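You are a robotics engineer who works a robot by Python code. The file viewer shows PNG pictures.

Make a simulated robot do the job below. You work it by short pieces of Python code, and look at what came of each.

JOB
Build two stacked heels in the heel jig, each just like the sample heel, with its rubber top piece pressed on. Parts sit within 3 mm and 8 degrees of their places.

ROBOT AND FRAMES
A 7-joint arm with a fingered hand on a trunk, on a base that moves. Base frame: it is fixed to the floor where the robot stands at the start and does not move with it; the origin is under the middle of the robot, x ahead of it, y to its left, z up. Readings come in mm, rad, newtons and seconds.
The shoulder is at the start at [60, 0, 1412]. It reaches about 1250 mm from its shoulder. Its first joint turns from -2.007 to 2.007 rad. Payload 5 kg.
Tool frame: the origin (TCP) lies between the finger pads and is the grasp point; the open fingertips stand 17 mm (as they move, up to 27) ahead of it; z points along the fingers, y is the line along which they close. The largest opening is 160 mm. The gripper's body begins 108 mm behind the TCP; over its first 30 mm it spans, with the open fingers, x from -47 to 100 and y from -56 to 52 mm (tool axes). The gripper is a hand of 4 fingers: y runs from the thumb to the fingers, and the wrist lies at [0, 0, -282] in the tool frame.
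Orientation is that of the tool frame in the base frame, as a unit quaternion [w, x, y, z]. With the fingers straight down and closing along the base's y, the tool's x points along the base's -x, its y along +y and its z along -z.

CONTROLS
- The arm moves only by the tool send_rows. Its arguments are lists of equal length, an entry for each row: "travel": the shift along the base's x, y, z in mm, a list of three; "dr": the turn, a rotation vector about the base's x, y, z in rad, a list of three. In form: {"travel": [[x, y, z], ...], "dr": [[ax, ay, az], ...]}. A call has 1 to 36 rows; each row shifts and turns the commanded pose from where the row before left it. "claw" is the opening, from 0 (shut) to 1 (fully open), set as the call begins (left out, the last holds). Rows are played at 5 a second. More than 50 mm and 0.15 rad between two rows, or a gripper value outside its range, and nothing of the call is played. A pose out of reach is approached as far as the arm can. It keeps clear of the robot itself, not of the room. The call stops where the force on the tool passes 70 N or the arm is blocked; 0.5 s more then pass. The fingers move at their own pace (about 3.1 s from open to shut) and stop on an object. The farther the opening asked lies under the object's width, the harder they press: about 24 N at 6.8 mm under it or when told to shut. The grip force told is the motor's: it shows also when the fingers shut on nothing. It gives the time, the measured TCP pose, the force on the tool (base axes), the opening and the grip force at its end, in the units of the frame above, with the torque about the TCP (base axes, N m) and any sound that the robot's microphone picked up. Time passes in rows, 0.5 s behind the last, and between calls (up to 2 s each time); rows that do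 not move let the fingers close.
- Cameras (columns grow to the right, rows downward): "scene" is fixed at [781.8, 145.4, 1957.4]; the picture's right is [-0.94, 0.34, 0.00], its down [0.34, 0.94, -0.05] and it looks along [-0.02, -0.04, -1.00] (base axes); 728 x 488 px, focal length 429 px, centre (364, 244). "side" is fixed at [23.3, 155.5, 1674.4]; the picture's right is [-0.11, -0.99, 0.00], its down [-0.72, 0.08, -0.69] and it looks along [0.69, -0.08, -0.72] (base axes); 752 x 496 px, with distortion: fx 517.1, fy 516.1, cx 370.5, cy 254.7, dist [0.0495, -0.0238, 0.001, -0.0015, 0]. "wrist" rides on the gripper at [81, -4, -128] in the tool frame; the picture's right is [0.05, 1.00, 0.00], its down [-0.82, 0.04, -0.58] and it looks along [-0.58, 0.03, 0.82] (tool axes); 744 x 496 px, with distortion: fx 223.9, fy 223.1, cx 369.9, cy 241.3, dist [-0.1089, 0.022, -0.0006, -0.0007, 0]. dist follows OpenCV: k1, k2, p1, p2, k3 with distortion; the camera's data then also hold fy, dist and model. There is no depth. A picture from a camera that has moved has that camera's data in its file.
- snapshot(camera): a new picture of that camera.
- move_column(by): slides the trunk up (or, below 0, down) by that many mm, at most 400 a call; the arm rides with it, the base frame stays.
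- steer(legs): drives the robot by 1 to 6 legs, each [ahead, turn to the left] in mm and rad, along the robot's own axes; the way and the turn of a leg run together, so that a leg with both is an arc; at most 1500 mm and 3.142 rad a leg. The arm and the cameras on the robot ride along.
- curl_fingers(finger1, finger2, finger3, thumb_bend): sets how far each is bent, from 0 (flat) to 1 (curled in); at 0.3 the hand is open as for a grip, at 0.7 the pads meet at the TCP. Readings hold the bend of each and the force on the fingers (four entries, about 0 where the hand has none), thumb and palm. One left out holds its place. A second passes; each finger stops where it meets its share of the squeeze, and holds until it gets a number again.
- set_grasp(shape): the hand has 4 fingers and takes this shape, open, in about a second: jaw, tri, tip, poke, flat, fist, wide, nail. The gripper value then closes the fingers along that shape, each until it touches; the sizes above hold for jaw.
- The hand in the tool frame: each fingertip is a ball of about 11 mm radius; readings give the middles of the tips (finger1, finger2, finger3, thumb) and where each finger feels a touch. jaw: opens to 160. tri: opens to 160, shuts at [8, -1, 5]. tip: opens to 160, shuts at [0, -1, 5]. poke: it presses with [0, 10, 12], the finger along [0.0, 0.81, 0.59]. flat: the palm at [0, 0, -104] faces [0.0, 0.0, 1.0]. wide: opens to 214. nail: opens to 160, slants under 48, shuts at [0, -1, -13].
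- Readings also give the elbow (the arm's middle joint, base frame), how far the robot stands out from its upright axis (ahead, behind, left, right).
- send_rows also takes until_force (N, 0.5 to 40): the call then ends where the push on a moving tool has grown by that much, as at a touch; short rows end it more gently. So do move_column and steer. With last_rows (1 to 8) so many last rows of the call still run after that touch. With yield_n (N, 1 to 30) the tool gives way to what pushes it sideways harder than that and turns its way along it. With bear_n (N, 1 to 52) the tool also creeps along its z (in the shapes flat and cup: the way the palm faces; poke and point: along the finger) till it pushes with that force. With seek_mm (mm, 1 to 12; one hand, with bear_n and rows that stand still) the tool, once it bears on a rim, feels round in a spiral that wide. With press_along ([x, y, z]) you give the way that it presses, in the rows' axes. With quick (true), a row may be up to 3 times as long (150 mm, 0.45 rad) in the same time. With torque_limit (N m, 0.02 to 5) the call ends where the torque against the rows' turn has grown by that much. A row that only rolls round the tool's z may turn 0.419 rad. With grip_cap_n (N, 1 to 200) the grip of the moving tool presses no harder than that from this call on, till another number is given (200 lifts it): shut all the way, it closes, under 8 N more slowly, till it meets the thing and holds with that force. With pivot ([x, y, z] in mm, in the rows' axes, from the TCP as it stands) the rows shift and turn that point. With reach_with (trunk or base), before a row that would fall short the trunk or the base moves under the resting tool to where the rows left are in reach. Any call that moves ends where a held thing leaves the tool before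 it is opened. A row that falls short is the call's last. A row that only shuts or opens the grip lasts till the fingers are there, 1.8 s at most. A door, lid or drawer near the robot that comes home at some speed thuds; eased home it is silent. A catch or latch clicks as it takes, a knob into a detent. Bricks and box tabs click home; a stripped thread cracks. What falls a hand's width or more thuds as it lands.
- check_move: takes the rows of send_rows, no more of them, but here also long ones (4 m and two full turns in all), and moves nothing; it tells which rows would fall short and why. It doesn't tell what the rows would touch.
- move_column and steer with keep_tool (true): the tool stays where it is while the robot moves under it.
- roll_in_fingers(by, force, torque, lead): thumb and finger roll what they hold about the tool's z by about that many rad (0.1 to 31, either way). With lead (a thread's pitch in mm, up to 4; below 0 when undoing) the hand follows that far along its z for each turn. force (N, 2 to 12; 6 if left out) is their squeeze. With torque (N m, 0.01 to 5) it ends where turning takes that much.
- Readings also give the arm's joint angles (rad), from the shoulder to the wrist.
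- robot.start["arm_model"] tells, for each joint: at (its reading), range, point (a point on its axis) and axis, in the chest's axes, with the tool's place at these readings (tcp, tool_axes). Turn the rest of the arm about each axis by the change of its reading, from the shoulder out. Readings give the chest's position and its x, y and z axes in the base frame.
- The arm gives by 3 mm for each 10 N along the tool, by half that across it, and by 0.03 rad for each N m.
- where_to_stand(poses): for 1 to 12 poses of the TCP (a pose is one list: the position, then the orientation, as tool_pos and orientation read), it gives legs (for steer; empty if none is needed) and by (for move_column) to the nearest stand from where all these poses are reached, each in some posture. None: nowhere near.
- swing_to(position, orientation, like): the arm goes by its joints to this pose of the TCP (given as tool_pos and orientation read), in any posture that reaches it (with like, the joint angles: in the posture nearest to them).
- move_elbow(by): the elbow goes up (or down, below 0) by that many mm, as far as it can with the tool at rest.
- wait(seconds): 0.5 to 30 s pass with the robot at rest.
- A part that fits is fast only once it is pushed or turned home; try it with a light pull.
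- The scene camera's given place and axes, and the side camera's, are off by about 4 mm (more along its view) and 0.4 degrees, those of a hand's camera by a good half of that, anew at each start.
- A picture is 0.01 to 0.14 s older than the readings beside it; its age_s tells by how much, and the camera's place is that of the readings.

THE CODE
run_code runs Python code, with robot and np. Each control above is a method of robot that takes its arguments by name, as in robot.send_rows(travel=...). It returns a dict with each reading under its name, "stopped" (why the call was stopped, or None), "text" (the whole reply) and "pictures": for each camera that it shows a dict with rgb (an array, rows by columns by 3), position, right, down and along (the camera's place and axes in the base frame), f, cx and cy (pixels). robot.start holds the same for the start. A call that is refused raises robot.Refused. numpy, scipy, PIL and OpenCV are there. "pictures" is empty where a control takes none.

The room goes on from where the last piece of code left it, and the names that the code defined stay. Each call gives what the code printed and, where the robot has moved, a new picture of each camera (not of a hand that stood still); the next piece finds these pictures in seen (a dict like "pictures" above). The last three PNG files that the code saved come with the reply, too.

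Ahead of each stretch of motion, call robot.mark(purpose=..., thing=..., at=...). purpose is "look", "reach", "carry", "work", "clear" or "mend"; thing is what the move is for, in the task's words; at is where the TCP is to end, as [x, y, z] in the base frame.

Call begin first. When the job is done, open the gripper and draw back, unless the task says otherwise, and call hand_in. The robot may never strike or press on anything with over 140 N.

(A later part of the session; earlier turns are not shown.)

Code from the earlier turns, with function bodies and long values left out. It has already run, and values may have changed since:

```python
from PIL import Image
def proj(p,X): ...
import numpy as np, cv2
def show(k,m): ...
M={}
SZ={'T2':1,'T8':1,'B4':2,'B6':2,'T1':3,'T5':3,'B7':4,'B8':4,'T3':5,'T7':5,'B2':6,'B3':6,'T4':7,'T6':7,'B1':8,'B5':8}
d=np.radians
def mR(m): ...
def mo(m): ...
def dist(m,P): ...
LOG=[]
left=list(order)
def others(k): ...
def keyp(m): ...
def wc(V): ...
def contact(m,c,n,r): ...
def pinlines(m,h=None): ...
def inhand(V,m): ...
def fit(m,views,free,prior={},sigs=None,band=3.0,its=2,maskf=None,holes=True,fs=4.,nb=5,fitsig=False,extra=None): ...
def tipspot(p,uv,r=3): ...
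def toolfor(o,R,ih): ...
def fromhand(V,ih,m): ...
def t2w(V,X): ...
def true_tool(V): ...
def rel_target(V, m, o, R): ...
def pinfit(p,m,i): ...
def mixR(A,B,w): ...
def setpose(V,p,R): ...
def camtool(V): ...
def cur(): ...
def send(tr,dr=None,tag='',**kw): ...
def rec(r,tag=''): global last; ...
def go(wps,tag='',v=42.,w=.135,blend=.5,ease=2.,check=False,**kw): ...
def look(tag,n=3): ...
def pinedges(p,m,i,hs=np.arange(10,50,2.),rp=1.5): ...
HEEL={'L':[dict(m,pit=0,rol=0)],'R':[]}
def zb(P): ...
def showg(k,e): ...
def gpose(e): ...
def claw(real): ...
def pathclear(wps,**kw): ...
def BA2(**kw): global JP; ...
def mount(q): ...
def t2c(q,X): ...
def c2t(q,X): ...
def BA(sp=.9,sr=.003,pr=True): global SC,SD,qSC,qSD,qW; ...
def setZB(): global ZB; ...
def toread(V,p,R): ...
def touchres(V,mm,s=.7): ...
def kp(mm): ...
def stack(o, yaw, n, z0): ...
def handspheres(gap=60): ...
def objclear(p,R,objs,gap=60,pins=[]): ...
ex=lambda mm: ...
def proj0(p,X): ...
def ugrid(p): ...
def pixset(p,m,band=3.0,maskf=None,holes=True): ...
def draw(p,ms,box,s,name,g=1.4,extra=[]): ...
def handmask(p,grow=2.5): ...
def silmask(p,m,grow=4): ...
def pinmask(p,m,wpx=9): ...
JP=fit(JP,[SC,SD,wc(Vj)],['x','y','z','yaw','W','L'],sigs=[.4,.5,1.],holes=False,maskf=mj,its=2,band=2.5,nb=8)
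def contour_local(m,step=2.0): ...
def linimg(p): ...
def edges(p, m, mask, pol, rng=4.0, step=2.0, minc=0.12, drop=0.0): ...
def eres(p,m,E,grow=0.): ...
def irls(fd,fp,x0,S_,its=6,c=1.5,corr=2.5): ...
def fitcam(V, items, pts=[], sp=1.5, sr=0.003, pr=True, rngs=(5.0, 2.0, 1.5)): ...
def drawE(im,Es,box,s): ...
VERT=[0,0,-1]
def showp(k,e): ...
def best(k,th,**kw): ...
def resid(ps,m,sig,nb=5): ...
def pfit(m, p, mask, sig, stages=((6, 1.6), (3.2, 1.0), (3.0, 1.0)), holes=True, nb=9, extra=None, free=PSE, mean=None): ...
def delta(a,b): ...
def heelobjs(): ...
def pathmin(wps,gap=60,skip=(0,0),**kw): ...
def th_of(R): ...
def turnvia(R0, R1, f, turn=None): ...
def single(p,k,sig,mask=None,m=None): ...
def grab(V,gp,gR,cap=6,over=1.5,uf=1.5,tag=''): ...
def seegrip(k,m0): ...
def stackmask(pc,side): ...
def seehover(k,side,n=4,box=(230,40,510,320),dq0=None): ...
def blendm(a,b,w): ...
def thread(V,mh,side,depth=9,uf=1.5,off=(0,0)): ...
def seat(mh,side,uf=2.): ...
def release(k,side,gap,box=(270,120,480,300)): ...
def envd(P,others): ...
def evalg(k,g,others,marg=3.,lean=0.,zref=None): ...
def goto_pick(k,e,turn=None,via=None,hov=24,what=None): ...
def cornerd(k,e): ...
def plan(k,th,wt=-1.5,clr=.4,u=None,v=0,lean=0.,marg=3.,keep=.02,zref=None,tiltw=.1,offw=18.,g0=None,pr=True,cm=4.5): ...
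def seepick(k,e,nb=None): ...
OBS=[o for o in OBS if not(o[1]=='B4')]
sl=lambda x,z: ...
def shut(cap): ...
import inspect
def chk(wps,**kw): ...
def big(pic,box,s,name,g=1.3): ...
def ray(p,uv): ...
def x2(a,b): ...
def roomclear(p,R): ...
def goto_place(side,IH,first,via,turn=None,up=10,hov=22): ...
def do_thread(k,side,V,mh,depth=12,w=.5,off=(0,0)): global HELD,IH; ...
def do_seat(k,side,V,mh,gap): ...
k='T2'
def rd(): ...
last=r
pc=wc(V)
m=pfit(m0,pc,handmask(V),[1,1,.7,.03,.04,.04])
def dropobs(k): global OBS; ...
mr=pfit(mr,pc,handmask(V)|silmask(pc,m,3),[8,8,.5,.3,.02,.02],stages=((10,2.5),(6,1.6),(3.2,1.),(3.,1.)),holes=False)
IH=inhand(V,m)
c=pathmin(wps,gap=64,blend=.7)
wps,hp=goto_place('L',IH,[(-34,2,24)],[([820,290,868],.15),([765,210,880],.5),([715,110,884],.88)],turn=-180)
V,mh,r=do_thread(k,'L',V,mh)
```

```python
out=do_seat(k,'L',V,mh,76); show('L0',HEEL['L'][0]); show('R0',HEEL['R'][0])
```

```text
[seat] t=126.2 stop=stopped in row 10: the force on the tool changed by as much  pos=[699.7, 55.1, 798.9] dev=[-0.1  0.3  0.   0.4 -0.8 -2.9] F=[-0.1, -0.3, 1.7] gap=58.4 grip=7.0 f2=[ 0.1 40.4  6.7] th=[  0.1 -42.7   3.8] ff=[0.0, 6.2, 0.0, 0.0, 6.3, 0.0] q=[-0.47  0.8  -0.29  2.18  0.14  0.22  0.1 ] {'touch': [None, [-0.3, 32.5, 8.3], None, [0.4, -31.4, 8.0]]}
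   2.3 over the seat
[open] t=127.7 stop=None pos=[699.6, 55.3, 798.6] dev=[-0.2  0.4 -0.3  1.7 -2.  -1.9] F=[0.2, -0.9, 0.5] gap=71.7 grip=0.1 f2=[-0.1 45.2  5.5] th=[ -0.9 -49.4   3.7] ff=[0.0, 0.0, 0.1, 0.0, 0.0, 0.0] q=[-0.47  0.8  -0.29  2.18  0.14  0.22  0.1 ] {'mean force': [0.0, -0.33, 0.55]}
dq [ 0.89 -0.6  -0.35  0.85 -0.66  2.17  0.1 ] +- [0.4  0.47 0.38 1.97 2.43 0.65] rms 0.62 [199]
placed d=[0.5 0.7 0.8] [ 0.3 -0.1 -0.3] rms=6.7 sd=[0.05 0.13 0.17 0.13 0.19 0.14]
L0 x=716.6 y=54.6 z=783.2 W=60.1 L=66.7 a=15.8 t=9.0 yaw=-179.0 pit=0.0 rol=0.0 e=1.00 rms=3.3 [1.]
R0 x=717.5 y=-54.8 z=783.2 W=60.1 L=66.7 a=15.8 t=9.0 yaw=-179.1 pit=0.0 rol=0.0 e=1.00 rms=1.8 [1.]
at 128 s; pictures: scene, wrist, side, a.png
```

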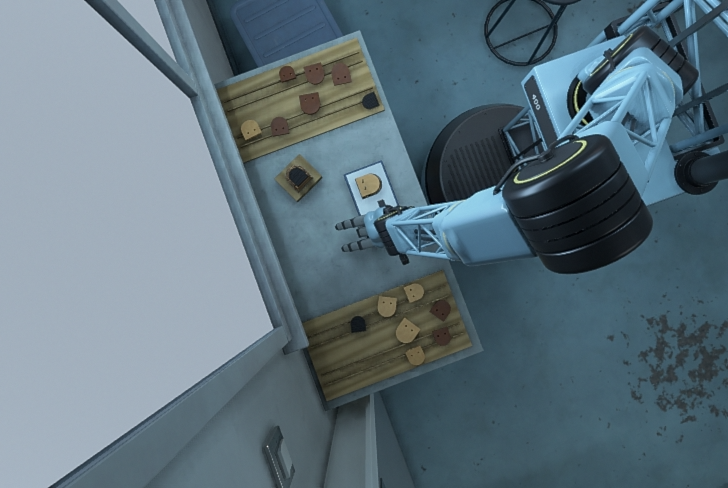

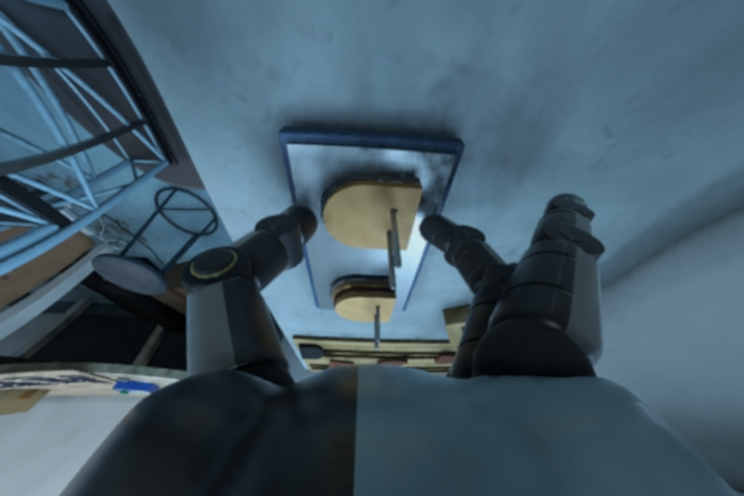

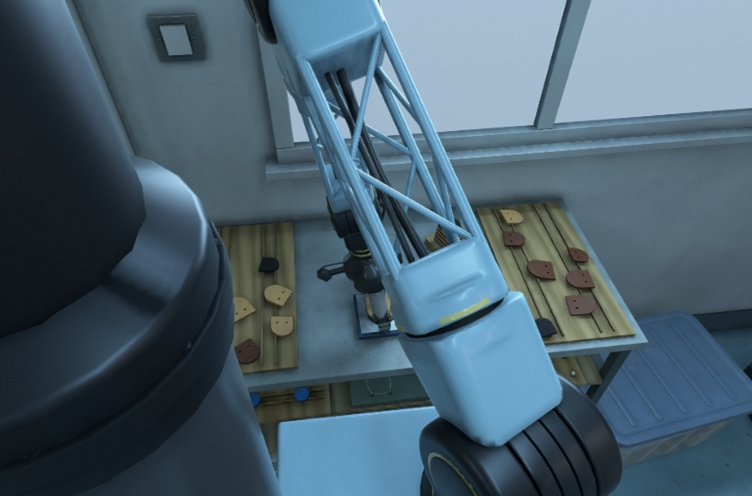

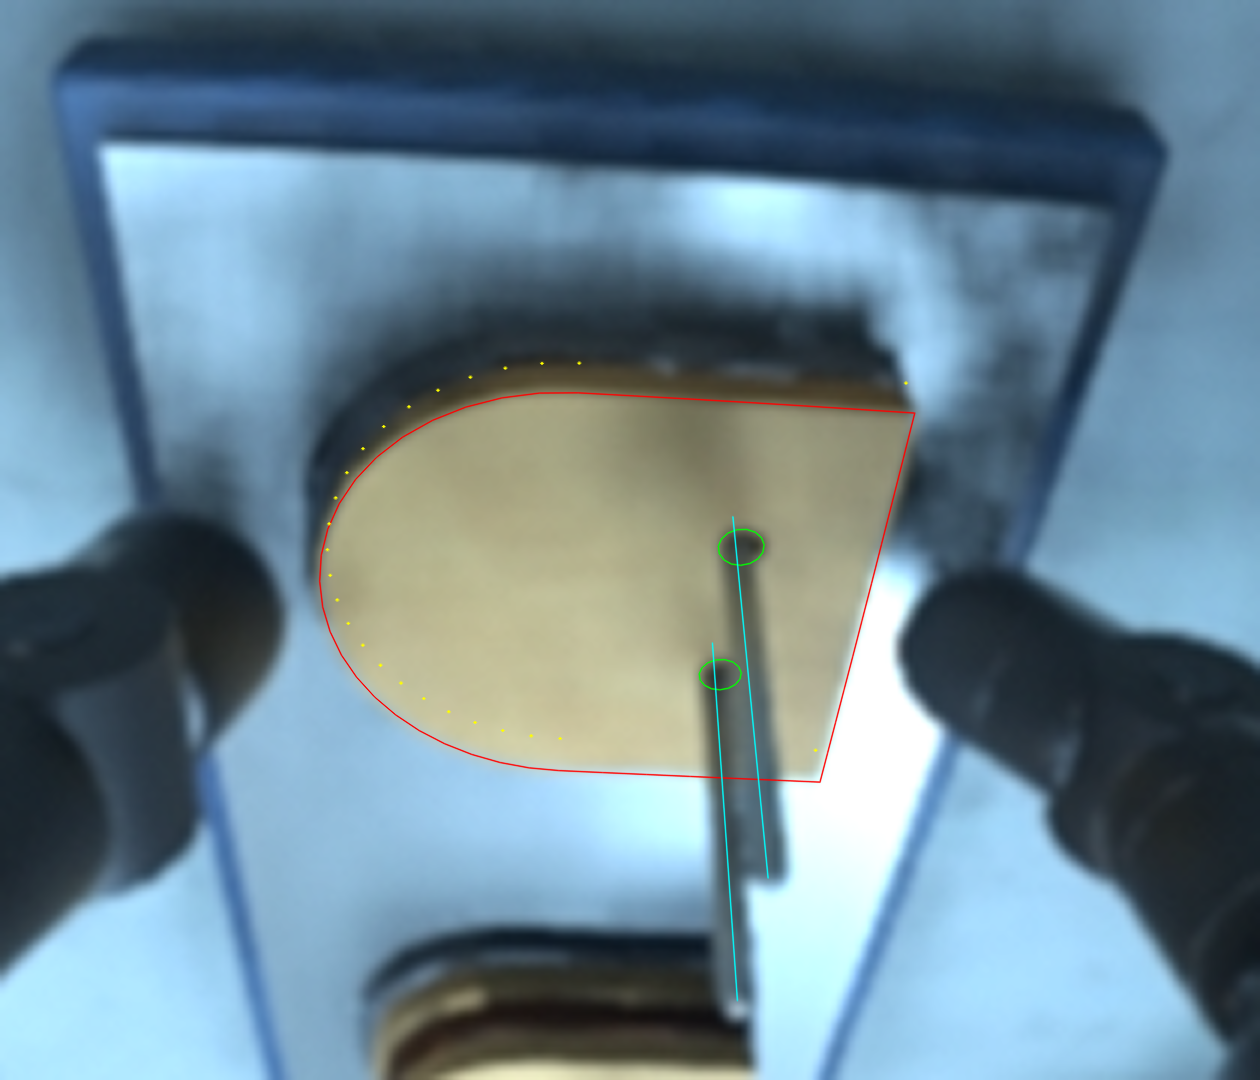

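```python
IDL=np.array([[x,y,z,r] for x in(-30,30) for y,z,r in((123,-15,10),(111,-4.5,10),(103,.5,10),(95,4,10),(101,14.5,1),(110,9,1))])
def idle(k,e):
    p,R=gpose(e); P=p+IDL[:,:3]@R.T; o={}
    for a in others(k): o[a]=(dist(M[a],P)-IDL[:,3]).min()
    ev=envd(P,[]); o['rail']=(ev['rail']-IDL[:,3]).min(); o['board']=(ev['board']-IDL[:,3]).min()
    return {a:round(float(v),1) for a,v in o.items() if v<5}
_showp=showp
def showp(k,e): _showp(k,e); print('      idle',idle(k,e),'tcp',gpose(e)[0].round(1),'z',e['z'].round(2))
k='B6'; show('B6',M['B6'])
for th,u in((85,12),(85,19),(85,25)):
    for zr in(None,VERT): e=plan(k,th,u=u,zref=zr)
for th in(-5,175):
    e=plan(k,th,v=0,zref=VERT)
```

```text
B6 x=777.9 y=-343.0 z=778.4 W=55.8 L=61.4 a=15.8 t=5.9 yaw=79.7 pit=-8.0 rol=2.0 e=1.00 rms=3.8 [0.4 0.5]
B6 cost 4.9 th 86 jig 187 uvw [15.7 -0.3  1.9] dir [-84.   1.] ang [11. 13.] w [1.6 1.9] off 3 gap 55.8 {'board': -0.0, 'rail': 0.4} {}
      idle {'B3': -4.2, 'rail': 2.8, 'board': -0.8} tcp [ 781.  -328.8  787.4] z [ 0.01  0.14 -0.99]
B6 cost 3.0 th 86 jig 187 uvw [16.   1.5  1.3] dir [-84.   2.] ang [9. 9.] w [1.3 1.1] off 3 gap 55.9 {'board': 0.0, 'rail': 0.4} {}
      idle {'B3': -8.4, 'rail': -1.0, 'board': 3.4} tcp [ 781.  -327.5  787. ] z [ 0.01 -0.   -1.  ]
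B6 cost 5.0 th 91 jig 192 uvw [19.3 -1.2  1.4] dir [-79.   1.] ang [ 4. 16.] w [0.7 1.8] off 5 gap 56.0 {'board': -0.0, 'rail': 0.4} {}
      idle {'B3': -4.3, 'board': -0.8} tcp [ 781.2 -325.3  787.4] z [-0.    0.14 -0.99]
B6 cost 2.9 th 87 jig 188 uvw [16.9  0.9  1.2] dir [-83.   1.] ang [ 7. 10.] w [1.1 1.1] off 4 gap 56.0 {'board': 0.0, 'rail': 0.4} {}
      idle {'B3': -8.5, 'rail': 0.5, 'board': 3.4} tcp [ 781.1 -326.6  787. ] z [ 0.01 -0.   -1.  ]
B6 cost 9.6 th 79 jig 180 uvw [24.1  0.4  2.4] dir [-91.  -0.] ang [13. 21.] w [1.3 3.3] off 10 gap 54.0 {'board': 0.0, 'rail': 0.2} {}
      idle {'B3': -6.4, 'rail': -0.2, 'board': -3.1} tcp [ 782.9 -320.7  789.1] z [-0.01  0.14 -0.99]
B6 cost 8.8 th 77 jig 178 uvw [24.   1.   2.3] dir [-93.  -0.] ang [12. 20.] w [1.2 3.1] off 10 gap 54.2 {'board': 0.0, 'rail': 0.2} {}
      idle {'B3': -10.0, 'rail': -4.9, 'board': 0.3} tcp [ 783.2 -320.3  789. ] z [-0.04  0.01 -1.  ]
B6 cost 57.9 th -13 jig 89 uvw [-0.1  7.1  4.1] dir [-183.    7.] ang [37. 11.] w [ 5.8 -1.7] off 6 gap 59.5 {'board': -0.1, 'rail': -1.6, 'B7': 0.6} {}
      idle {'B7': -10.0, 'B5': -0.5, 'rail': -2.7, 'board': 1.8} tcp [ 774.4 -327.2  788. ] z [ 0.    0.02 -1.  ]
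B6 cost 116.3 th 173 jig -86 uvw [12.1  3.1  2.1] dir [ 3. -7.] ang [ 7. 39.] w [-4.   7.1] off 2 gap 59.1 {'board': -0.4, 'rail': -2.8} {}
      idle {} tcp [ 777.5 -326.8  787.4] z [ 0.    0.02 -1.  ]
at 128 s; pictures: none, as the robot has not moved
```

```python
for t,r in LOG:
    if 'fingertips' in r: print(t[:14].ljust(14),r['t'],r['finger_gap'],r['grip_force'],np.array(r['fingertips'])[[0,2]].round().tolist(),np.array(r['fingertips'])[1].round(1),r.get('finger bends',r.get('bends','')))
print(list(last.keys()))
```

```text
over jig       9.2 75.5 0.1 [[29.0, 124.0, -14.0], [-30.0, 124.0, -14.0]] [ 0.1 47.6  5.9] 
hover BaseL    12.2 75.5 0.0 [[29.0, 124.0, -14.0], [-30.0, 124.0, -14.0]] [ 0.1 47.6  5.9] 
down           14.5 72.5 0.0 [[30.0, 124.0, -15.0], [-30.0, 125.0, -15.0]] [-0.1 46.4  6.3] 
close          15.6 58.2 14.2 [[30.0, 119.0, -11.0], [-30.0, 120.0, -9.0]] [ 0.  38.9  6.3] 
carry BaseL    18.9 48.7 14.2 [[30.0, 94.0, 5.0], [-30.0, 98.0, 3.0]] [ 0.2 31.3  4.7] 
align          20.1 48.7 13.5 [[30.0, 94.0, 5.0], [-30.0, 98.0, 3.0]] [ 0.2 31.3  4.7] 
lower          21.7 48.7 14.1 [[30.0, 94.0, 5.0], [-30.0, 98.0, 3.0]] [ 0.2 31.3  4.7] 
ease           23.0 48.3 13.8 [[30.0, 94.0, 5.0], [-30.0, 98.0, 3.0]] [ 0.6 32.8  5.2] 
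open           25.5 75.6 0.1 [[30.0, 125.0, -15.0], [-31.0, 125.0, -15.0]] [-0.3 48.7  4.8] 
to BaseR       29.6 68.3 0.1 [[30.0, 125.0, -15.0], [-30.0, 124.0, -16.0]] [-0.3 44.9  5.8] 
down           31.5 68.4 0.1 [[30.0, 125.0, -15.0], [-30.0, 124.0, -16.0]] [-0.3 44.9  5.8] 
close          32.4 60.7 8.2 [[29.0, 120.0, -10.0], [-30.0, 121.0, -11.0]] [ 0.6 41.8  5.4] 
carry BaseR    34.6 35.9 0.0 [[30.0, 124.0, -13.0], [-30.0, 123.0, -14.0]] [ 0.  26.7  5.7] 
over BaseR     38.3 68.9 0.1 [[30.0, 124.0, -15.0], [-30.0, 124.0, -15.0]] [-0.1 45.   6.6] 
down           40.0 68.9 0.0 [[30.0, 124.0, -15.0], [-30.0, 124.0, -15.0]] [-0.1 45.   6.6] 
close          41.3 61.3 8.5 [[30.0, 111.0, -4.0], [-30.0, 111.0, -6.0]] [-0.5 41.3  5.6] 
carry BaseR    45.0 60.9 7.7 [[30.0, 95.0, 4.0], [-31.0, 96.0, 5.0]] [-0.5 41.3  5.6] 
align          46.0 60.9 8.4 [[30.0, 95.0, 4.0], [-31.0, 96.0, 5.0]] [-0.5 41.3  5.6] 
lower          47.2 60.9 8.2 [[30.0, 95.0, 4.0], [-31.0, 96.0, 5.0]] [-0.5 41.3  5.6] 
open           48.8 77.1 0.1 [[29.0, 123.0, -13.0], [-30.0, 122.0, -14.0]] [ 0.3 50.5  6.6] 
to T8          51.5 60.5 0.1 [[30.0, 119.0, -9.0], [-31.0, 122.0, -11.0]] [-0.3 41.   6.5] 
down T8        53.3 60.3 0.0 [[30.0, 119.0, -9.0], [-31.0, 122.0, -11.0]] [ 0.3 41.   6.4] 
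close          54.4 54.2 6.0 [[30.0, 114.0, -5.0], [-30.0, 112.0, -4.0]] [ 0.5 36.9  5.9] 
lift           55.6 54.2 6.2 [[30.0, 104.0, 1.0], [-30.0, 99.0, 3.0]] [ 0.5 36.9  5.9] 
carry T8       59.0 54.2 6.2 [[30.0, 104.0, 1.0], [-30.0, 99.0, 3.0]] [ 0.5 36.9  5.9] 
thread         61.1 54.2 5.6 [[30.0, 104.0, 1.0], [-30.0, 99.0, 3.0]] [ 0.5 36.9  5.9] 
seat           64.1 54.2 5.8 [[30.0, 104.0, 1.0], [-30.0, 99.0, 3.0]] [ 0.5 36.9  5.9] 
open           65.6 70.1 0.0 [[30.0, 120.0, -10.0], [-30.0, 116.0, -9.0]] [-0.3 46.7  6.1] 
to B4          69.5 58.4 0.1 [[30.0, 125.0, -15.0], [-29.0, 122.0, -12.0]] [ 0.7 40.7  5.6] 
over B4        71.0 58.4 0.1 [[30.0, 125.0, -15.0], [-29.0, 122.0, -12.0]] [ 0.7 40.7  5.6] 
down B4        72.4 58.6 0.1 [[30.0, 125.0, -15.0], [-29.0, 122.0, -12.0]] [ 0.7 40.7  5.6] 
sidestep       73.3 57.5 0.0 [[30.0, 125.0, -15.0], [-29.0, 122.0, -12.0]] [ 0.2 41.1  6.4] 
down           74.8 57.5 0.0 [[30.0, 125.0, -15.0], [-29.0, 122.0, -12.0]] [-0.1 38.5  6.8] 
close          76.1 51.8 8.4 [[30.0, 111.0, -4.0], [-30.0, 110.0, -4.0]] [ 0.1 35.8  5.4] 
carry B4       80.0 51.5 7.9 [[29.0, 95.0, 5.0], [-30.0, 95.0, 3.0]] [ 0.1 35.8  5.4] 
thread         82.3 51.5 7.7 [[29.0, 95.0, 5.0], [-30.0, 95.0, 3.0]] [ 0.1 35.8  5.4] 
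seat           84.9 51.2 8.4 [[29.0, 95.0, 5.0], [-30.0, 95.0, 3.0]] [ 0.1 35.8  5.4] 
open           86.4 63.8 0.0 [[31.0, 124.0, -14.0], [-30.0, 121.0, -12.0]] [-0.2 41.3  6.2] 
to T1          92.4 61.5 0.0 [[30.0, 126.0, -16.0], [-30.0, 123.0, -15.0]] [ 0.2 40.8  5.6] 
down T1        93.5 61.5 0.1 [[30.0, 122.0, -12.0], [-30.0, 123.0, -15.0]] [ 0.2 40.8  5.6] 
down T1        94.7 61.9 0.0 [[30.0, 122.0, -12.0], [-30.0, 123.0, -15.0]] [ 0.2 40.8  5.6] 
close          96.0 53.7 6.6 [[31.0, 111.0, -4.0], [-30.0, 111.0, -4.0]] [-0.4 37.5  6. ] 
carry T1       100.5 53.6 7.4 [[31.0, 97.0, 4.0], [-30.0, 96.0, 4.0]] [-0.4 37.5  6. ] 
thread         102.8 53.6 7.1 [[31.0, 97.0, 4.0], [-30.0, 96.0, 4.0]] [-0.4 37.5  6. ] 
seat           105.0 52.9 6.3 [[31.0, 97.0, 4.0], [-30.0, 96.0, 4.0]] [-0.4 37.5  6. ] 
open           106.7 67.7 0.1 [[30.0, 125.0, -14.0], [-31.0, 123.0, -14.0]] [-0.7 44.   5.7] 
to T2          110.2 67.8 0.0 [[30.0, 125.0, -14.0], [-30.0, 122.0, -13.0]] [-0.7 44.   5.7] 
down T2        112.1 67.7 0.1 [[30.0, 125.0, -14.0], [-30.0, 122.0, -13.0]] [-0.7 44.   5.7] 
close          112.8 61.0 7.4 [[30.0, 125.0, -14.0], [-30.0, 121.0, -11.0]] [ 0.9 41.   5.6] 
close          113.5 58.8 6.5 [[30.0, 109.0, -3.0], [-31.0, 109.0, -2.0]] [ 0.1 40.4  6.7] 
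lift T2        115.7 59.1 7.1 [[30.0, 94.0, 4.0], [-30.0, 96.0, 4.0]] [ 0.1 40.4  6.7] 
carry T2       121.6 58.8 7.3 [[30.0, 94.0, 4.0], [-30.0, 96.0, 4.0]] [ 0.1 40.4  6.7] 
thread         123.7 58.8 6.9 [[30.0, 94.0, 4.0], [-30.0, 96.0, 4.0]] [ 0.1 40.4  6.7] 
seat           126.2 58.4 7.0 [[30.0, 94.0, 4.0], [-30.0, 96.0, 4.0]] [ 0.1 40.4  6.7] 
open           127.7 71.7 0.1 [[30.0, 123.0, -13.0], [-30.0, 118.0, -10.0]] [-0.1 45.2  5.5] 
['stopped', 'text', 't', 'tool_pos', 'orientation', 'force', 'mean force', 'torque', 'finger_gap', 'grip_force', 'shape', 'bend', 'finger forces', 'fingertips', 'joint angles', 'elbow', "joints allow a turn about the tool's z of", 'trunk travel left (down, up)', 'robot x, y, heading', 'stands out', 'chest position', 'chest axes', 'pictures', 'dev']
at 128 s; pictures: none, as the robot has not moved
```

```python
import textwrap
s_=inspect.getsource(evalg).replace('((-7.5,7.2),(-3,11.5),(3,11.5),(7.5,7.2))','((-7.5,7.2),(-5.5,11.5),(5.5,11.5),(7.5,7.2))')
exec(s_); SRC_evalg=s_
def grab(V,gp,gR,cap=7,over=1.5,uf=1.5,tag='',to=0):
    tp,tR=toread(V,gp,gR)
    go([(tp+tR[:,2]*-7,tR),(tp+[0,0,-over],tR)],'down '+tag,v=6,ease=.3,blend=.2,until_force=uf)
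    z=cur()[0][2]-tp[2]; print('   stopped %.1f mm over the plan'%z)
    if z>2.5: return False
    shut(cap,to); return True
def shut(cap,to=0):
    n=1 if to==0 else 4
    send([[0,0,0]]*n,tag='close',claw=to,grip_cap_n=cap); ft=np.array(last['fingertips']); t=last.get('touch'); print('   idle',ft[[0,2]].round().tolist())
    if t and t[1] and t[3]: print('   touch angles',[round(float(np.degrees(np.arctan2(t[i][2]-c,r_)))) for i,c,r_ in((1,6.,8.6),(3,4.3,10))])
k='B6'; e=plan(k,86,u=16,zref=VERT)
wps,gp=goto_pick(k,e,turn=-5,via=[([705,-70,880],.3),([725,-220,880],.7)]); chk(wps); c=pathmin(wps,gap=70,blend=.8); print(c.round().T)
```

```text
B6 cost 3.0 th 86 jig 187 uvw [16.   0.5  1.3] dir [-84.   2.] ang [9. 9.] w [1.3 1.1] off 3 gap 55.9 {'board': -0.0, 'rail': 0.5} {}
      idle {'B3': -8.4, 'rail': -1.1, 'board': 3.4} tcp [ 781.  -327.6  787. ] z [ 0.01 -0.   -1.  ]
rows 15 sample 28.0 heels [ -0.   6.  15.  20. 213. 230. 229. 227.] 20.0 room 95.0
15 every row is in reach
fingertips at the last pose, as now bent (base frame): [[905.0, -308.0, 825.0], [827.0, -332.0, 805.0], [897.0, -367.0, 822.0], [732.0, -325.0, 806.0]]
rows 15 sample 28.0 heels [  2.   8.  18.  23. 212. 230. 229. 227.] 23.0 room 95.0
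[[137. 137. 136. 124.  93.  62.  39.  38.  28.  35.  55.  84. 115. 131. 128. 125.]
 [  2.   8.  18.  23.  46.  34.  39.  62.  95. 124. 153. 182. 212. 230. 229. 227.]
 [181. 175. 160. 149. 146. 144. 141. 137. 132. 127. 119. 106.  95.  98. 109. 114.]]
at 128 s; pictures: scene, wrist, side
```

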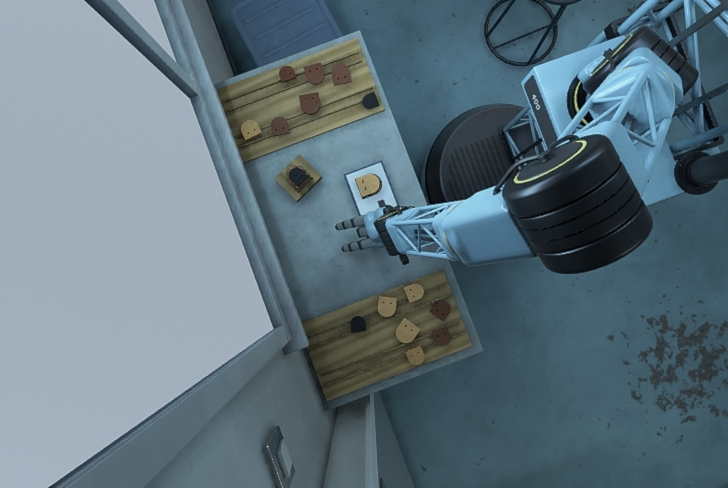

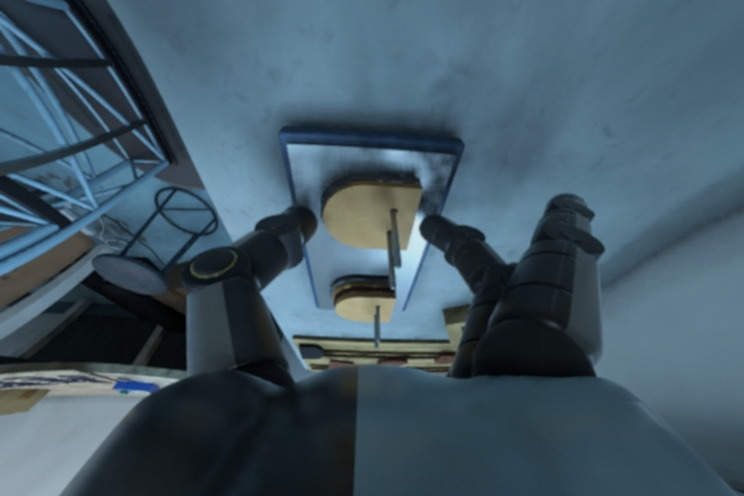

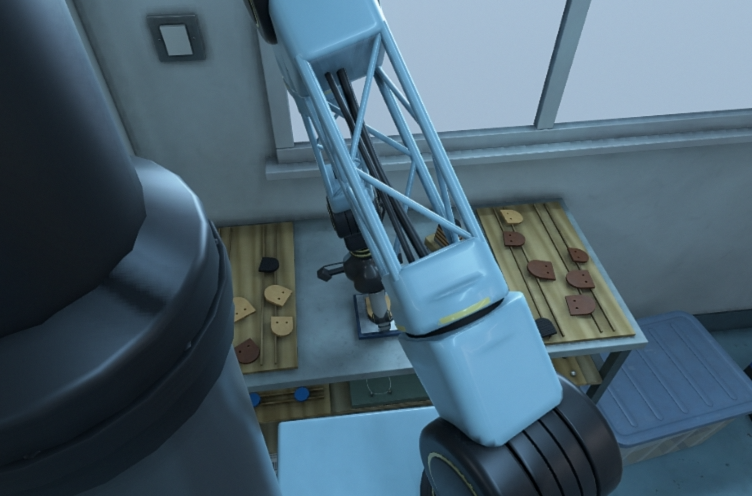

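```python
def grab(V,gp,gR,cap=7,over=1.5,uf=1.5,tag='',to=0,op=None):
    tp,tR=toread(V,gp,gR); kw={} if op is None or abs(op-4-last['finger_gap'])<3 else dict(claw=claw(op))
    go([(tp+tR[:,2]*-7,tR),(tp+[0,0,-over],tR)],'down '+tag,v=6,ease=.3,blend=.2,until_force=uf,**kw)
    z=cur()[0][2]-tp[2]; print('   stopped %.1f mm over the plan'%z)
    if z>2.5: return False
    shut(cap,to); return True
robot.mark(purpose='reach',thing='second lift (brown) for the left heel',at=gp.round().tolist())
r=go(wps,'to B6',blend=.8)
V=seepick(k,e); e=plan(k,86,g0=e['g'],zref=VERT)
```

```text
[to B6] t=131.2 stop=None pos=[779.6, -327.4, 811.5] dev=[-1.3  0.1  0.5 -1.1  1.8 -1.6] F=[0.2, 0.4, 0.3] gap=71.7 grip=0.1 f2=[-0.1 45.2  5.5] th=[ -0.9 -49.4   3.7] ff=[0.0, 0.1, 0.2, 0.0, 0.0, 0.1] q=[ 0.47  0.87 -0.06  1.78  0.1   0.48 -0.52] {}
B6 d=[ 0.7 -1.2 -1.2] [ 0.7  0.3 -0.7] rms=2.3 sd=[0.06 0.2  0.39 0.2  0.28 0.3 ]
jig shift [ 0.02 -0.08 -0.04]
dq [-0.29  0.55  0.18  0.06  1.97  1.58] mount [ 0.54  0.86 -0.84]
ZB 768.7 B2 774.7
B6 cost 3.3 th 86 jig 187 uvw [16.   2.5  1.3] dir [-84.   2.] ang [ 9. 10.] w [1.4 1.2] off 3 gap 55.9 {'board': -0.0, 'rail': 0.4} {}
      idle {'B3': -8.6, 'rail': -0.6, 'board': 3.3} tcp [ 781.  -327.5  787. ] z [ 0.01 -0.   -1.  ]
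at 131 s; pictures: scene, wrist, side, a.png
```

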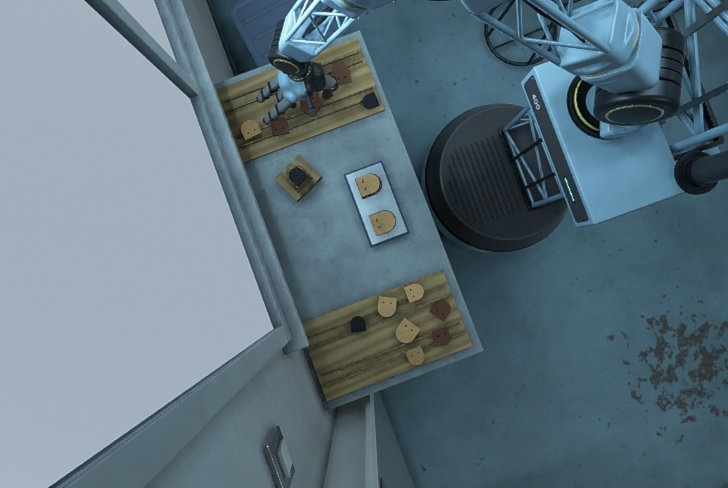

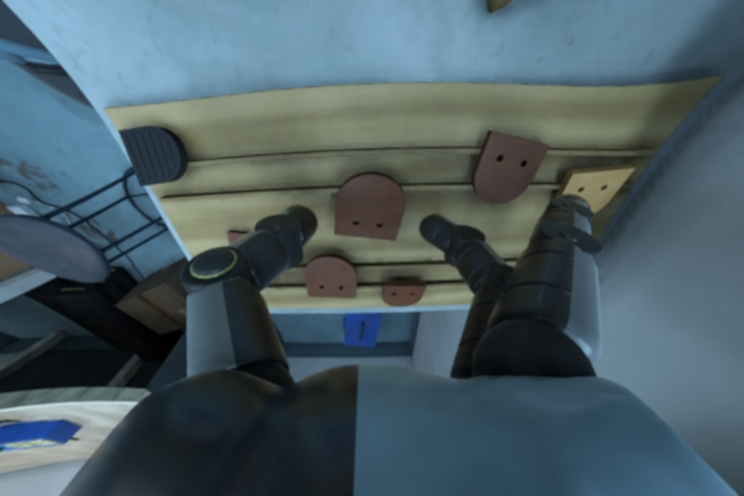

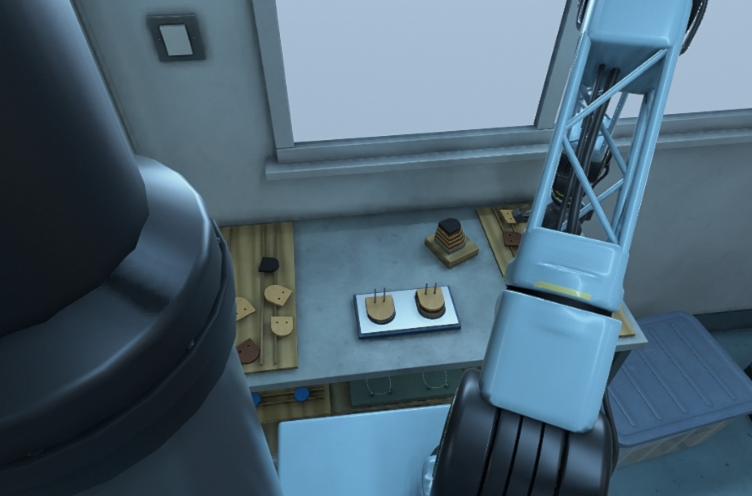

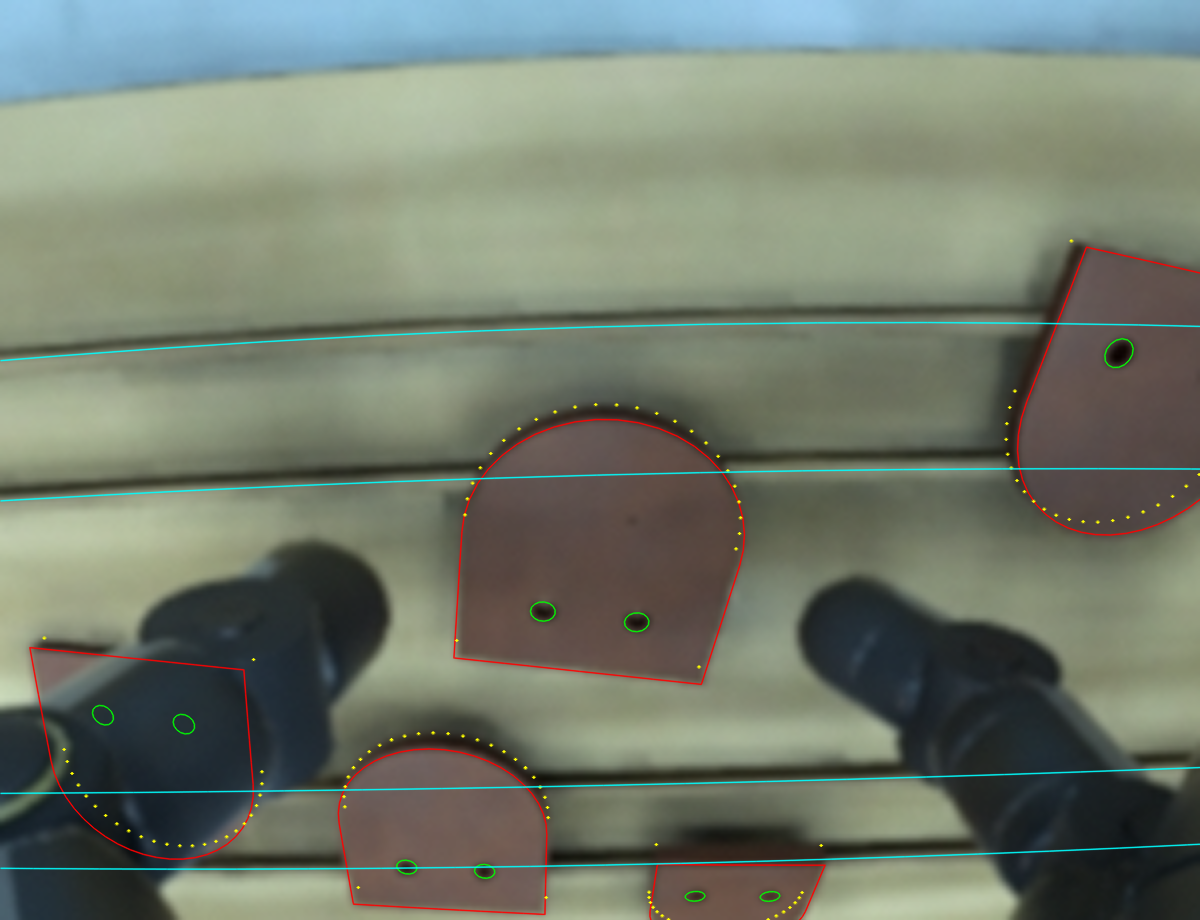

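```python
gp,gR=gpose(e)
ok=grab(V,gp,gR,cap=7,tag=k,to=claw(e['gap']-12),op=e['gap']+7)
if ok: V,HELD,IH=seegrip(k,M[k])
```

```text
[down B6] t=133.0 stop=stopped in row 5: the force on the tool changed by as much a pos=[781.2, -329.8, 788.2] dev=[-0.2 -1.8 -0.1 -2.8 -3.4  1.1] F=[-0.6, 0.4, 1.1] gap=59.3 grip=0.1 f2=[ 1.5 39.5  6.3] th=[ -0.4 -42.2   3.8] ff=[0.0, 0.1, 0.0, 0.0, 0.8, 0.0] q=[ 0.48  0.92 -0.05  1.77  0.1   0.44 -0.53] {'touch': [None, None, None, [5.4, -48.8, 17.9]]}
   stopped 1.5 mm over the plan
[close] t=134.9 stop=None pos=[782.3, -328.8, 789.7] dev=[  1.   -0.3   1.4  -3.7 -12.2   3.6] F=[0.8, -0.7, 3.8] gap=51.6 grip=7.1 f2=[ 0.3 34.8  5.6] th=[ -0.1 -37.9   4.2] ff=[3.5, 5.4, 0.0, 0.0, 5.6, 0.0] q=[ 0.48  0.91 -0.04  1.78  0.1   0.44 -0.53] {'mean force': [-0.18, -0.13, 1.21], 'touch': [[29.9, 103.8, 8.7], [0.7, 26.6, 7.7], None, [-0.4, -27.7, 6.7]]}
   idle [[30.0, 104.0, -1.0], [-30.0, 100.0, 4.0]]
   touch angles [11, 13]
B6 d=[ 0.9 -0.3 -0.5] [ 0.8  0.2 -0.7] rms=1.6 sd=[0.05 0.18 0.28 0.16 0.23 0.22]
   in hand [-15.53  -1.66  11.27] touch in part [array([ 19.2, -26.5,   1.9]), array([13.1, 27.4,  1.8])]
at 135 s; pictures: scene, wrist, side, a.png
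```

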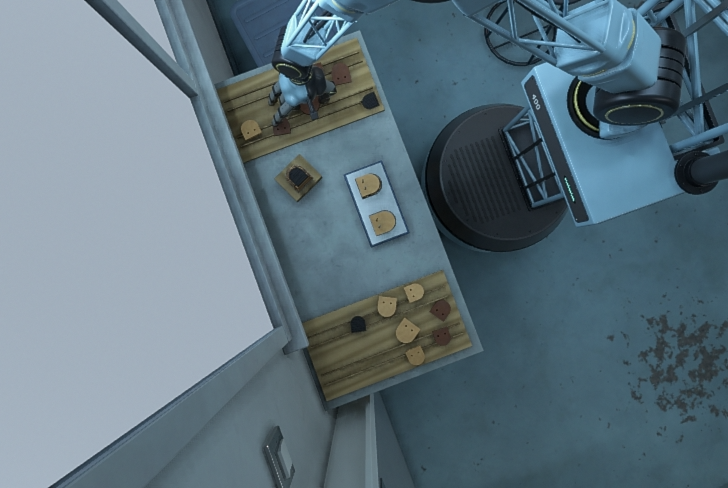

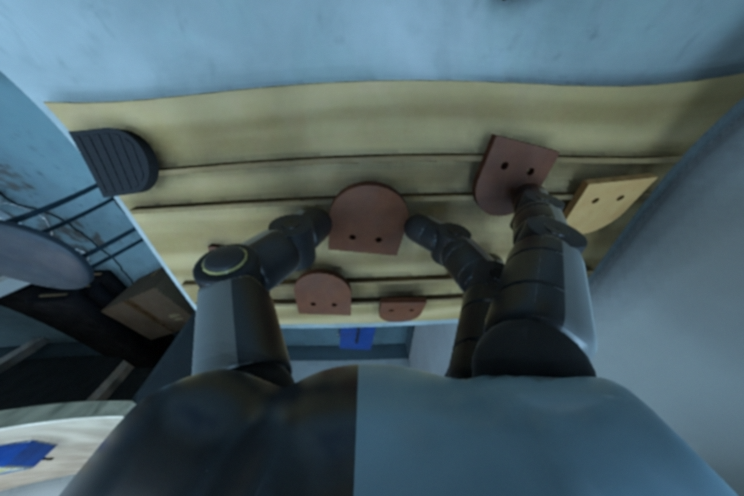

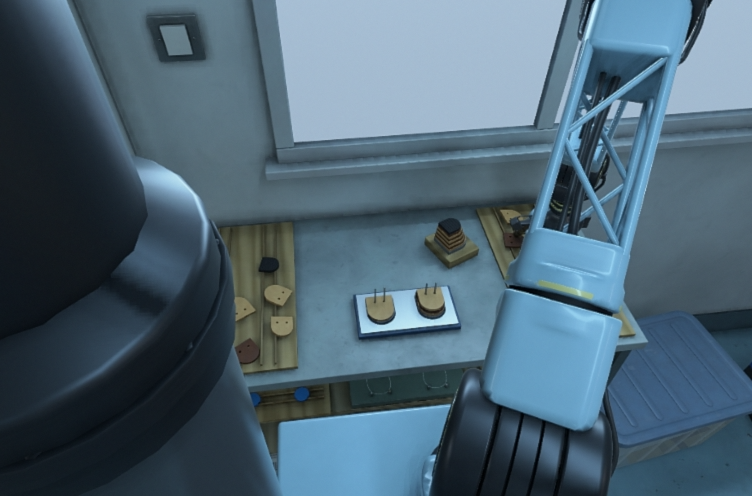

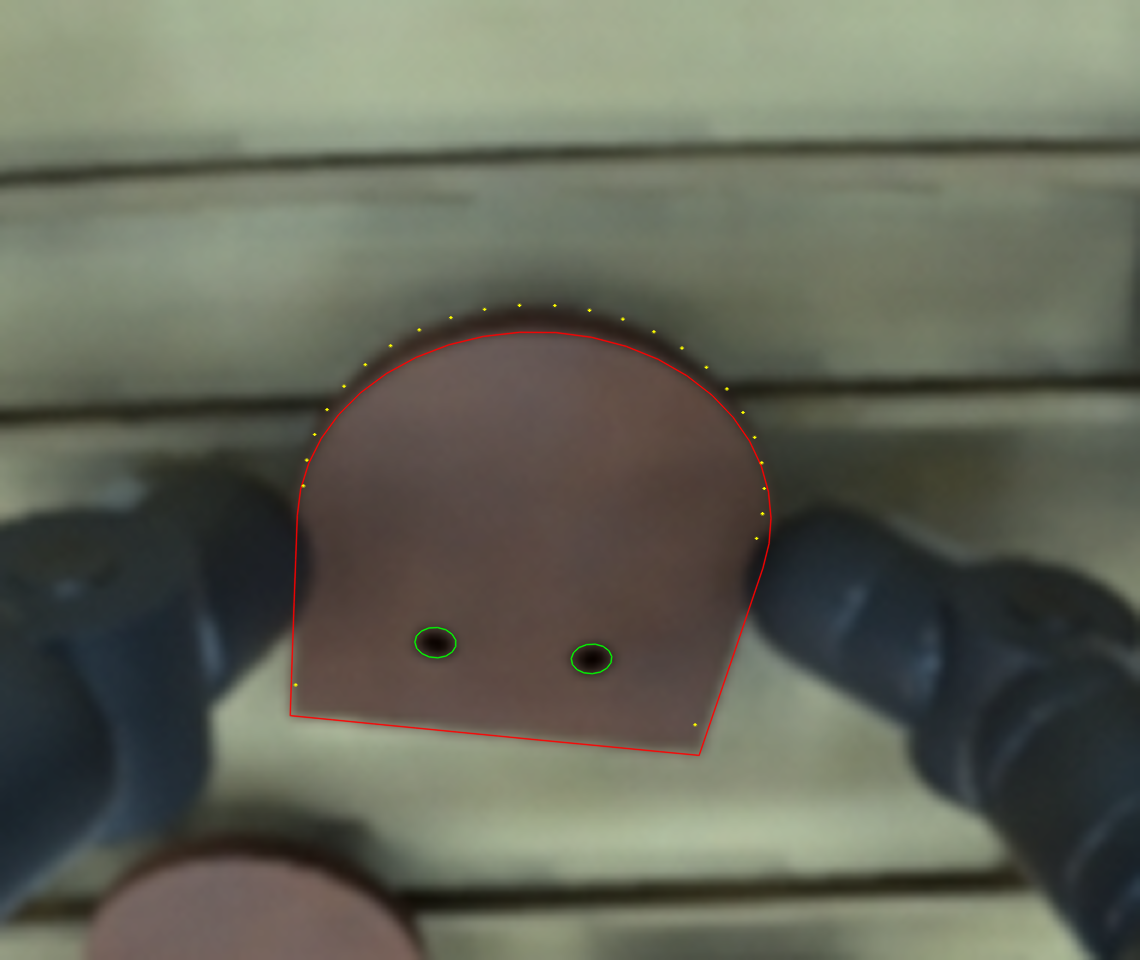

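```python
def touches():
    T=[]
    for t,r in LOG[::-1]:
        if t=='close' or t=='open': 
            if not T and r.get('touch'): T.append(r['touch'])
            break
        if r.get('touch') and r['touch'][1] and r['touch'][3] and t!='seat': T.append(r['touch'])
    return np.mean([[t[1],t[3]] for t in T],0),len(T)
def tfit(V,m0,sig,k,mask=None):
    T,n=touches(); ft=np.array(last['fingertips'])[[1,3]]; W=[t2w(V,t) for t in T]; use=[T[i][2]-ft[i][2]>.8 for i in(0,1)]
    s=.55/np.sqrt(n)+.15
    def ex_(m):
        h=[((w-mo(m))@mR(m))[2] for w in W]
        return [x/s if u else max(0,x-.3)/s for x,u in zip(h,use)]
    pc=wc(V); m=pfit(m0,pc,handmask(V) if mask is None else mask,sig,stages=((4,1.2),(3.,1.)),holes=k in SZ,extra=ex_)
    print('   touch n',n,T.round(1).tolist(),'h',np.round([((w-mo(m))@mR(m))[2] for w in W],1)); return m
def seehover(k,side,n=4,box=(230,40,510,320),dq0=None):
    V=look(k+'_hover',n); V['dq']=np.zeros(6) if dq0 is None else dq0.copy(); pc=wc(V); mh=fromhand(V,IH,HELD)
    mk=handmask(V,3)|silmask(pc,mh,3)|stackmask(pc,'L')|stackmask(pc,'R')
    Es=fitcam(V,[(JP,mk,1)]); pc=wc(V); m0=fromhand(V,IH,HELD)
    mh=tfit(V,m0,[1,1,1.,.02,.03,.015],k); print('held',delta(mh,m0)); show('held',mh)
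    Image.fromarray(drawE(draw(pc,[mh,JP],box,4,None,1.15,extra=pinlines(HEEL['L'][0],54)+pinlines(HEEL['R'][0],54)),Es,box,4)).save('a.png')
    return V,mh
m=tfit(V,HELD,[2,2,2,.03,.03,.03],k); print(delta(m,HELD)); IH=inhand(V,m); HELD=m; print(IH[0])
wps,hp=goto_place('L',IH,[(0,0,24)],[([760,-285,858],.12),([715,-170,882],.45),([700,-40,888],.85)],turn=101)
c=pathmin(wps,gap=56,blend=.6); chk(wps,blend=.6); print(c.round().T)
```

```text
touch n 1 [[0.7, 26.6, 7.7], [-0.4, -27.7, 6.7]] h [1.3 1.2]
d=[-0.   0.4  0.6] [-0.  -0.4  0.1] rms=1.7 sd=[0.05 0.15 0.24 0.16 0.2  0.21]
[-15.16  -1.68  10.66]
hover [700.   54.1 861.5] -173.8 [ 0.14  0.04 -0.99]
rows 17 sample 26.0 heels [226. 226. 223. 210.  36.  35.  31.  25.] 33.0 room 102.0
17 every row is in reach
fingertips at the last pose, as now bent (base frame): [[659.0, 154.0, 857.0], [697.0, 89.0, 855.0], [719.0, 155.0, 864.0], [705.0, 16.0, 856.0]]
[[121. 122. 112.  83.  49.  26.  29.  34.  48.  78. 113. 138. 151. 154. 160. 174. 177. 175.]
 [226. 226. 223. 210. 184. 155. 123.  94.  75.  53.  36.  33.  36.  41.  36.  35.  31.  25.]
 [114. 115. 112. 103. 102. 107. 116. 128. 141. 152. 166. 181. 198. 215. 231. 242. 239. 237.]]
at 135 s; pictures: scene, wrist, side
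```

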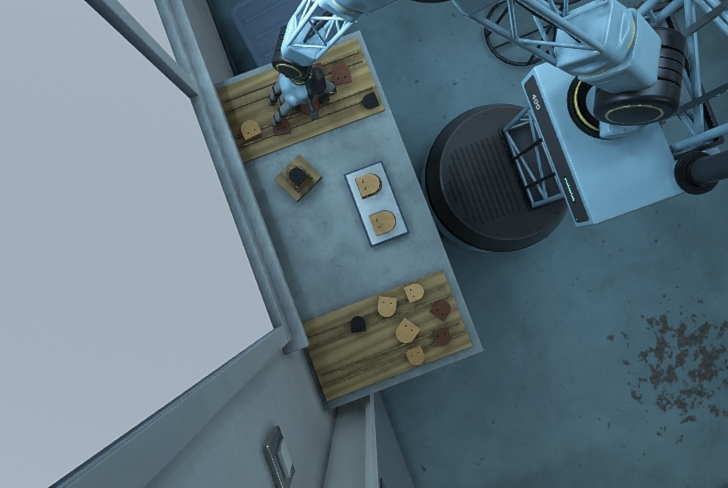

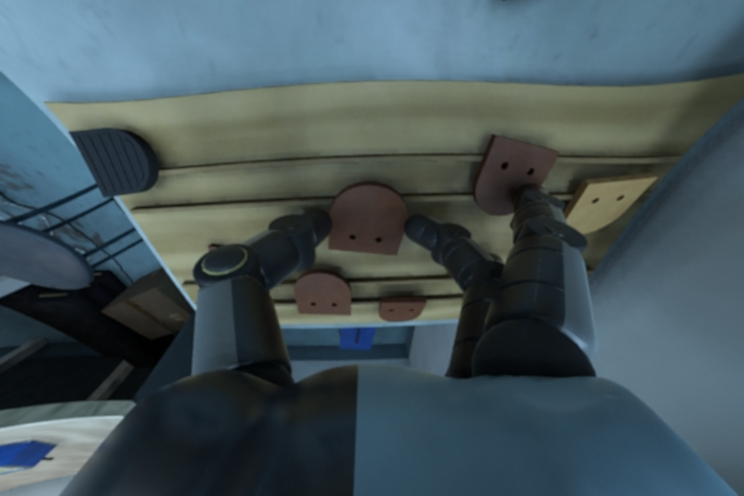

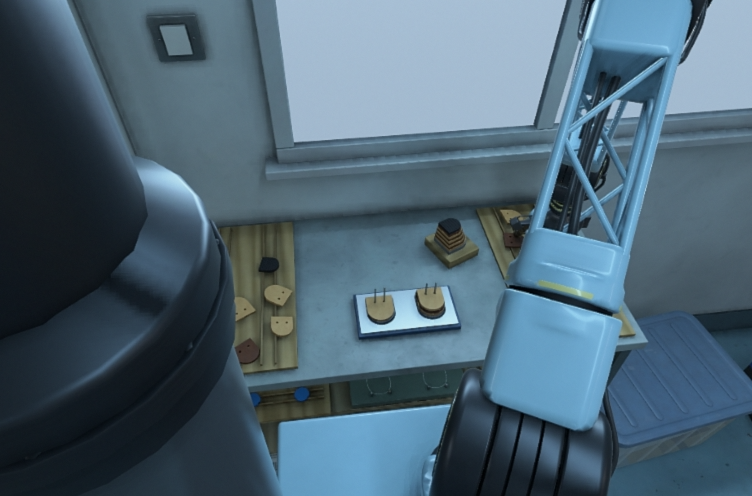

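```python
wps,hp=goto_place('L',IH,[(0,0,24)],[([748,-300,862],.12),([705,-180,886],.45),([698,-40,888],.85)],turn=101)
robot.mark(purpose='carry',thing='second lift (brown) to the left heel',at=[700,54,803])
r=go(wps,'carry B6',blend=.6); left.remove(k)
V,mh=seehover(k,'L')
```

```text
hover [700.   54.1 861.5] -173.8 [ 0.14  0.04 -0.99]
[carry B6] t=139.0 stop=None pos=[699.4, 55.2, 861.6] dev=[-0.6  1.1  0.1  0.7 -1.5  1.7] F=[-0.3, -0.4, -0.9] gap=51.3 grip=7.6 f2=[ 0.3 34.8  5.6] th=[ -0.1 -37.9   4.2] ff=[0.0, 5.0, 0.0, 0.0, 5.3, 0.0] q=[ 0.01  0.61  0.12  2.33 -0.52  0.08 -1.08] {'touch': [None, [0.4, 26.9, 8.6], None, [-0.3, -28.2, 7.7]]}
dq [ 0.06 -0.67 -0.51 -0.26  0.04  0.38 -0.08] +- [0.58 0.67 0.48 2.55 2.44 1.14] rms 0.36 [195]
   touch n 1 [[0.4, 26.9, 8.6], [-0.3, -28.2, 7.7]] h [1.1 0.6]
held d=[ 0.4  0.2 -0.6] [ 0.4 -0.1  0.2] rms=3.8 sd=[0.1  0.04 0.14 0.1  0.14 0.15]
held x=716.2 y=54.7 z=851.9 W=55.8 L=61.4 a=15.8 t=5.9 yaw=-178.5 pit=-0.1 rol=0.3 e=1.00 rms=3.8 [0.4 0.5]
at 139 s; pictures: scene, wrist, side, a.png
```

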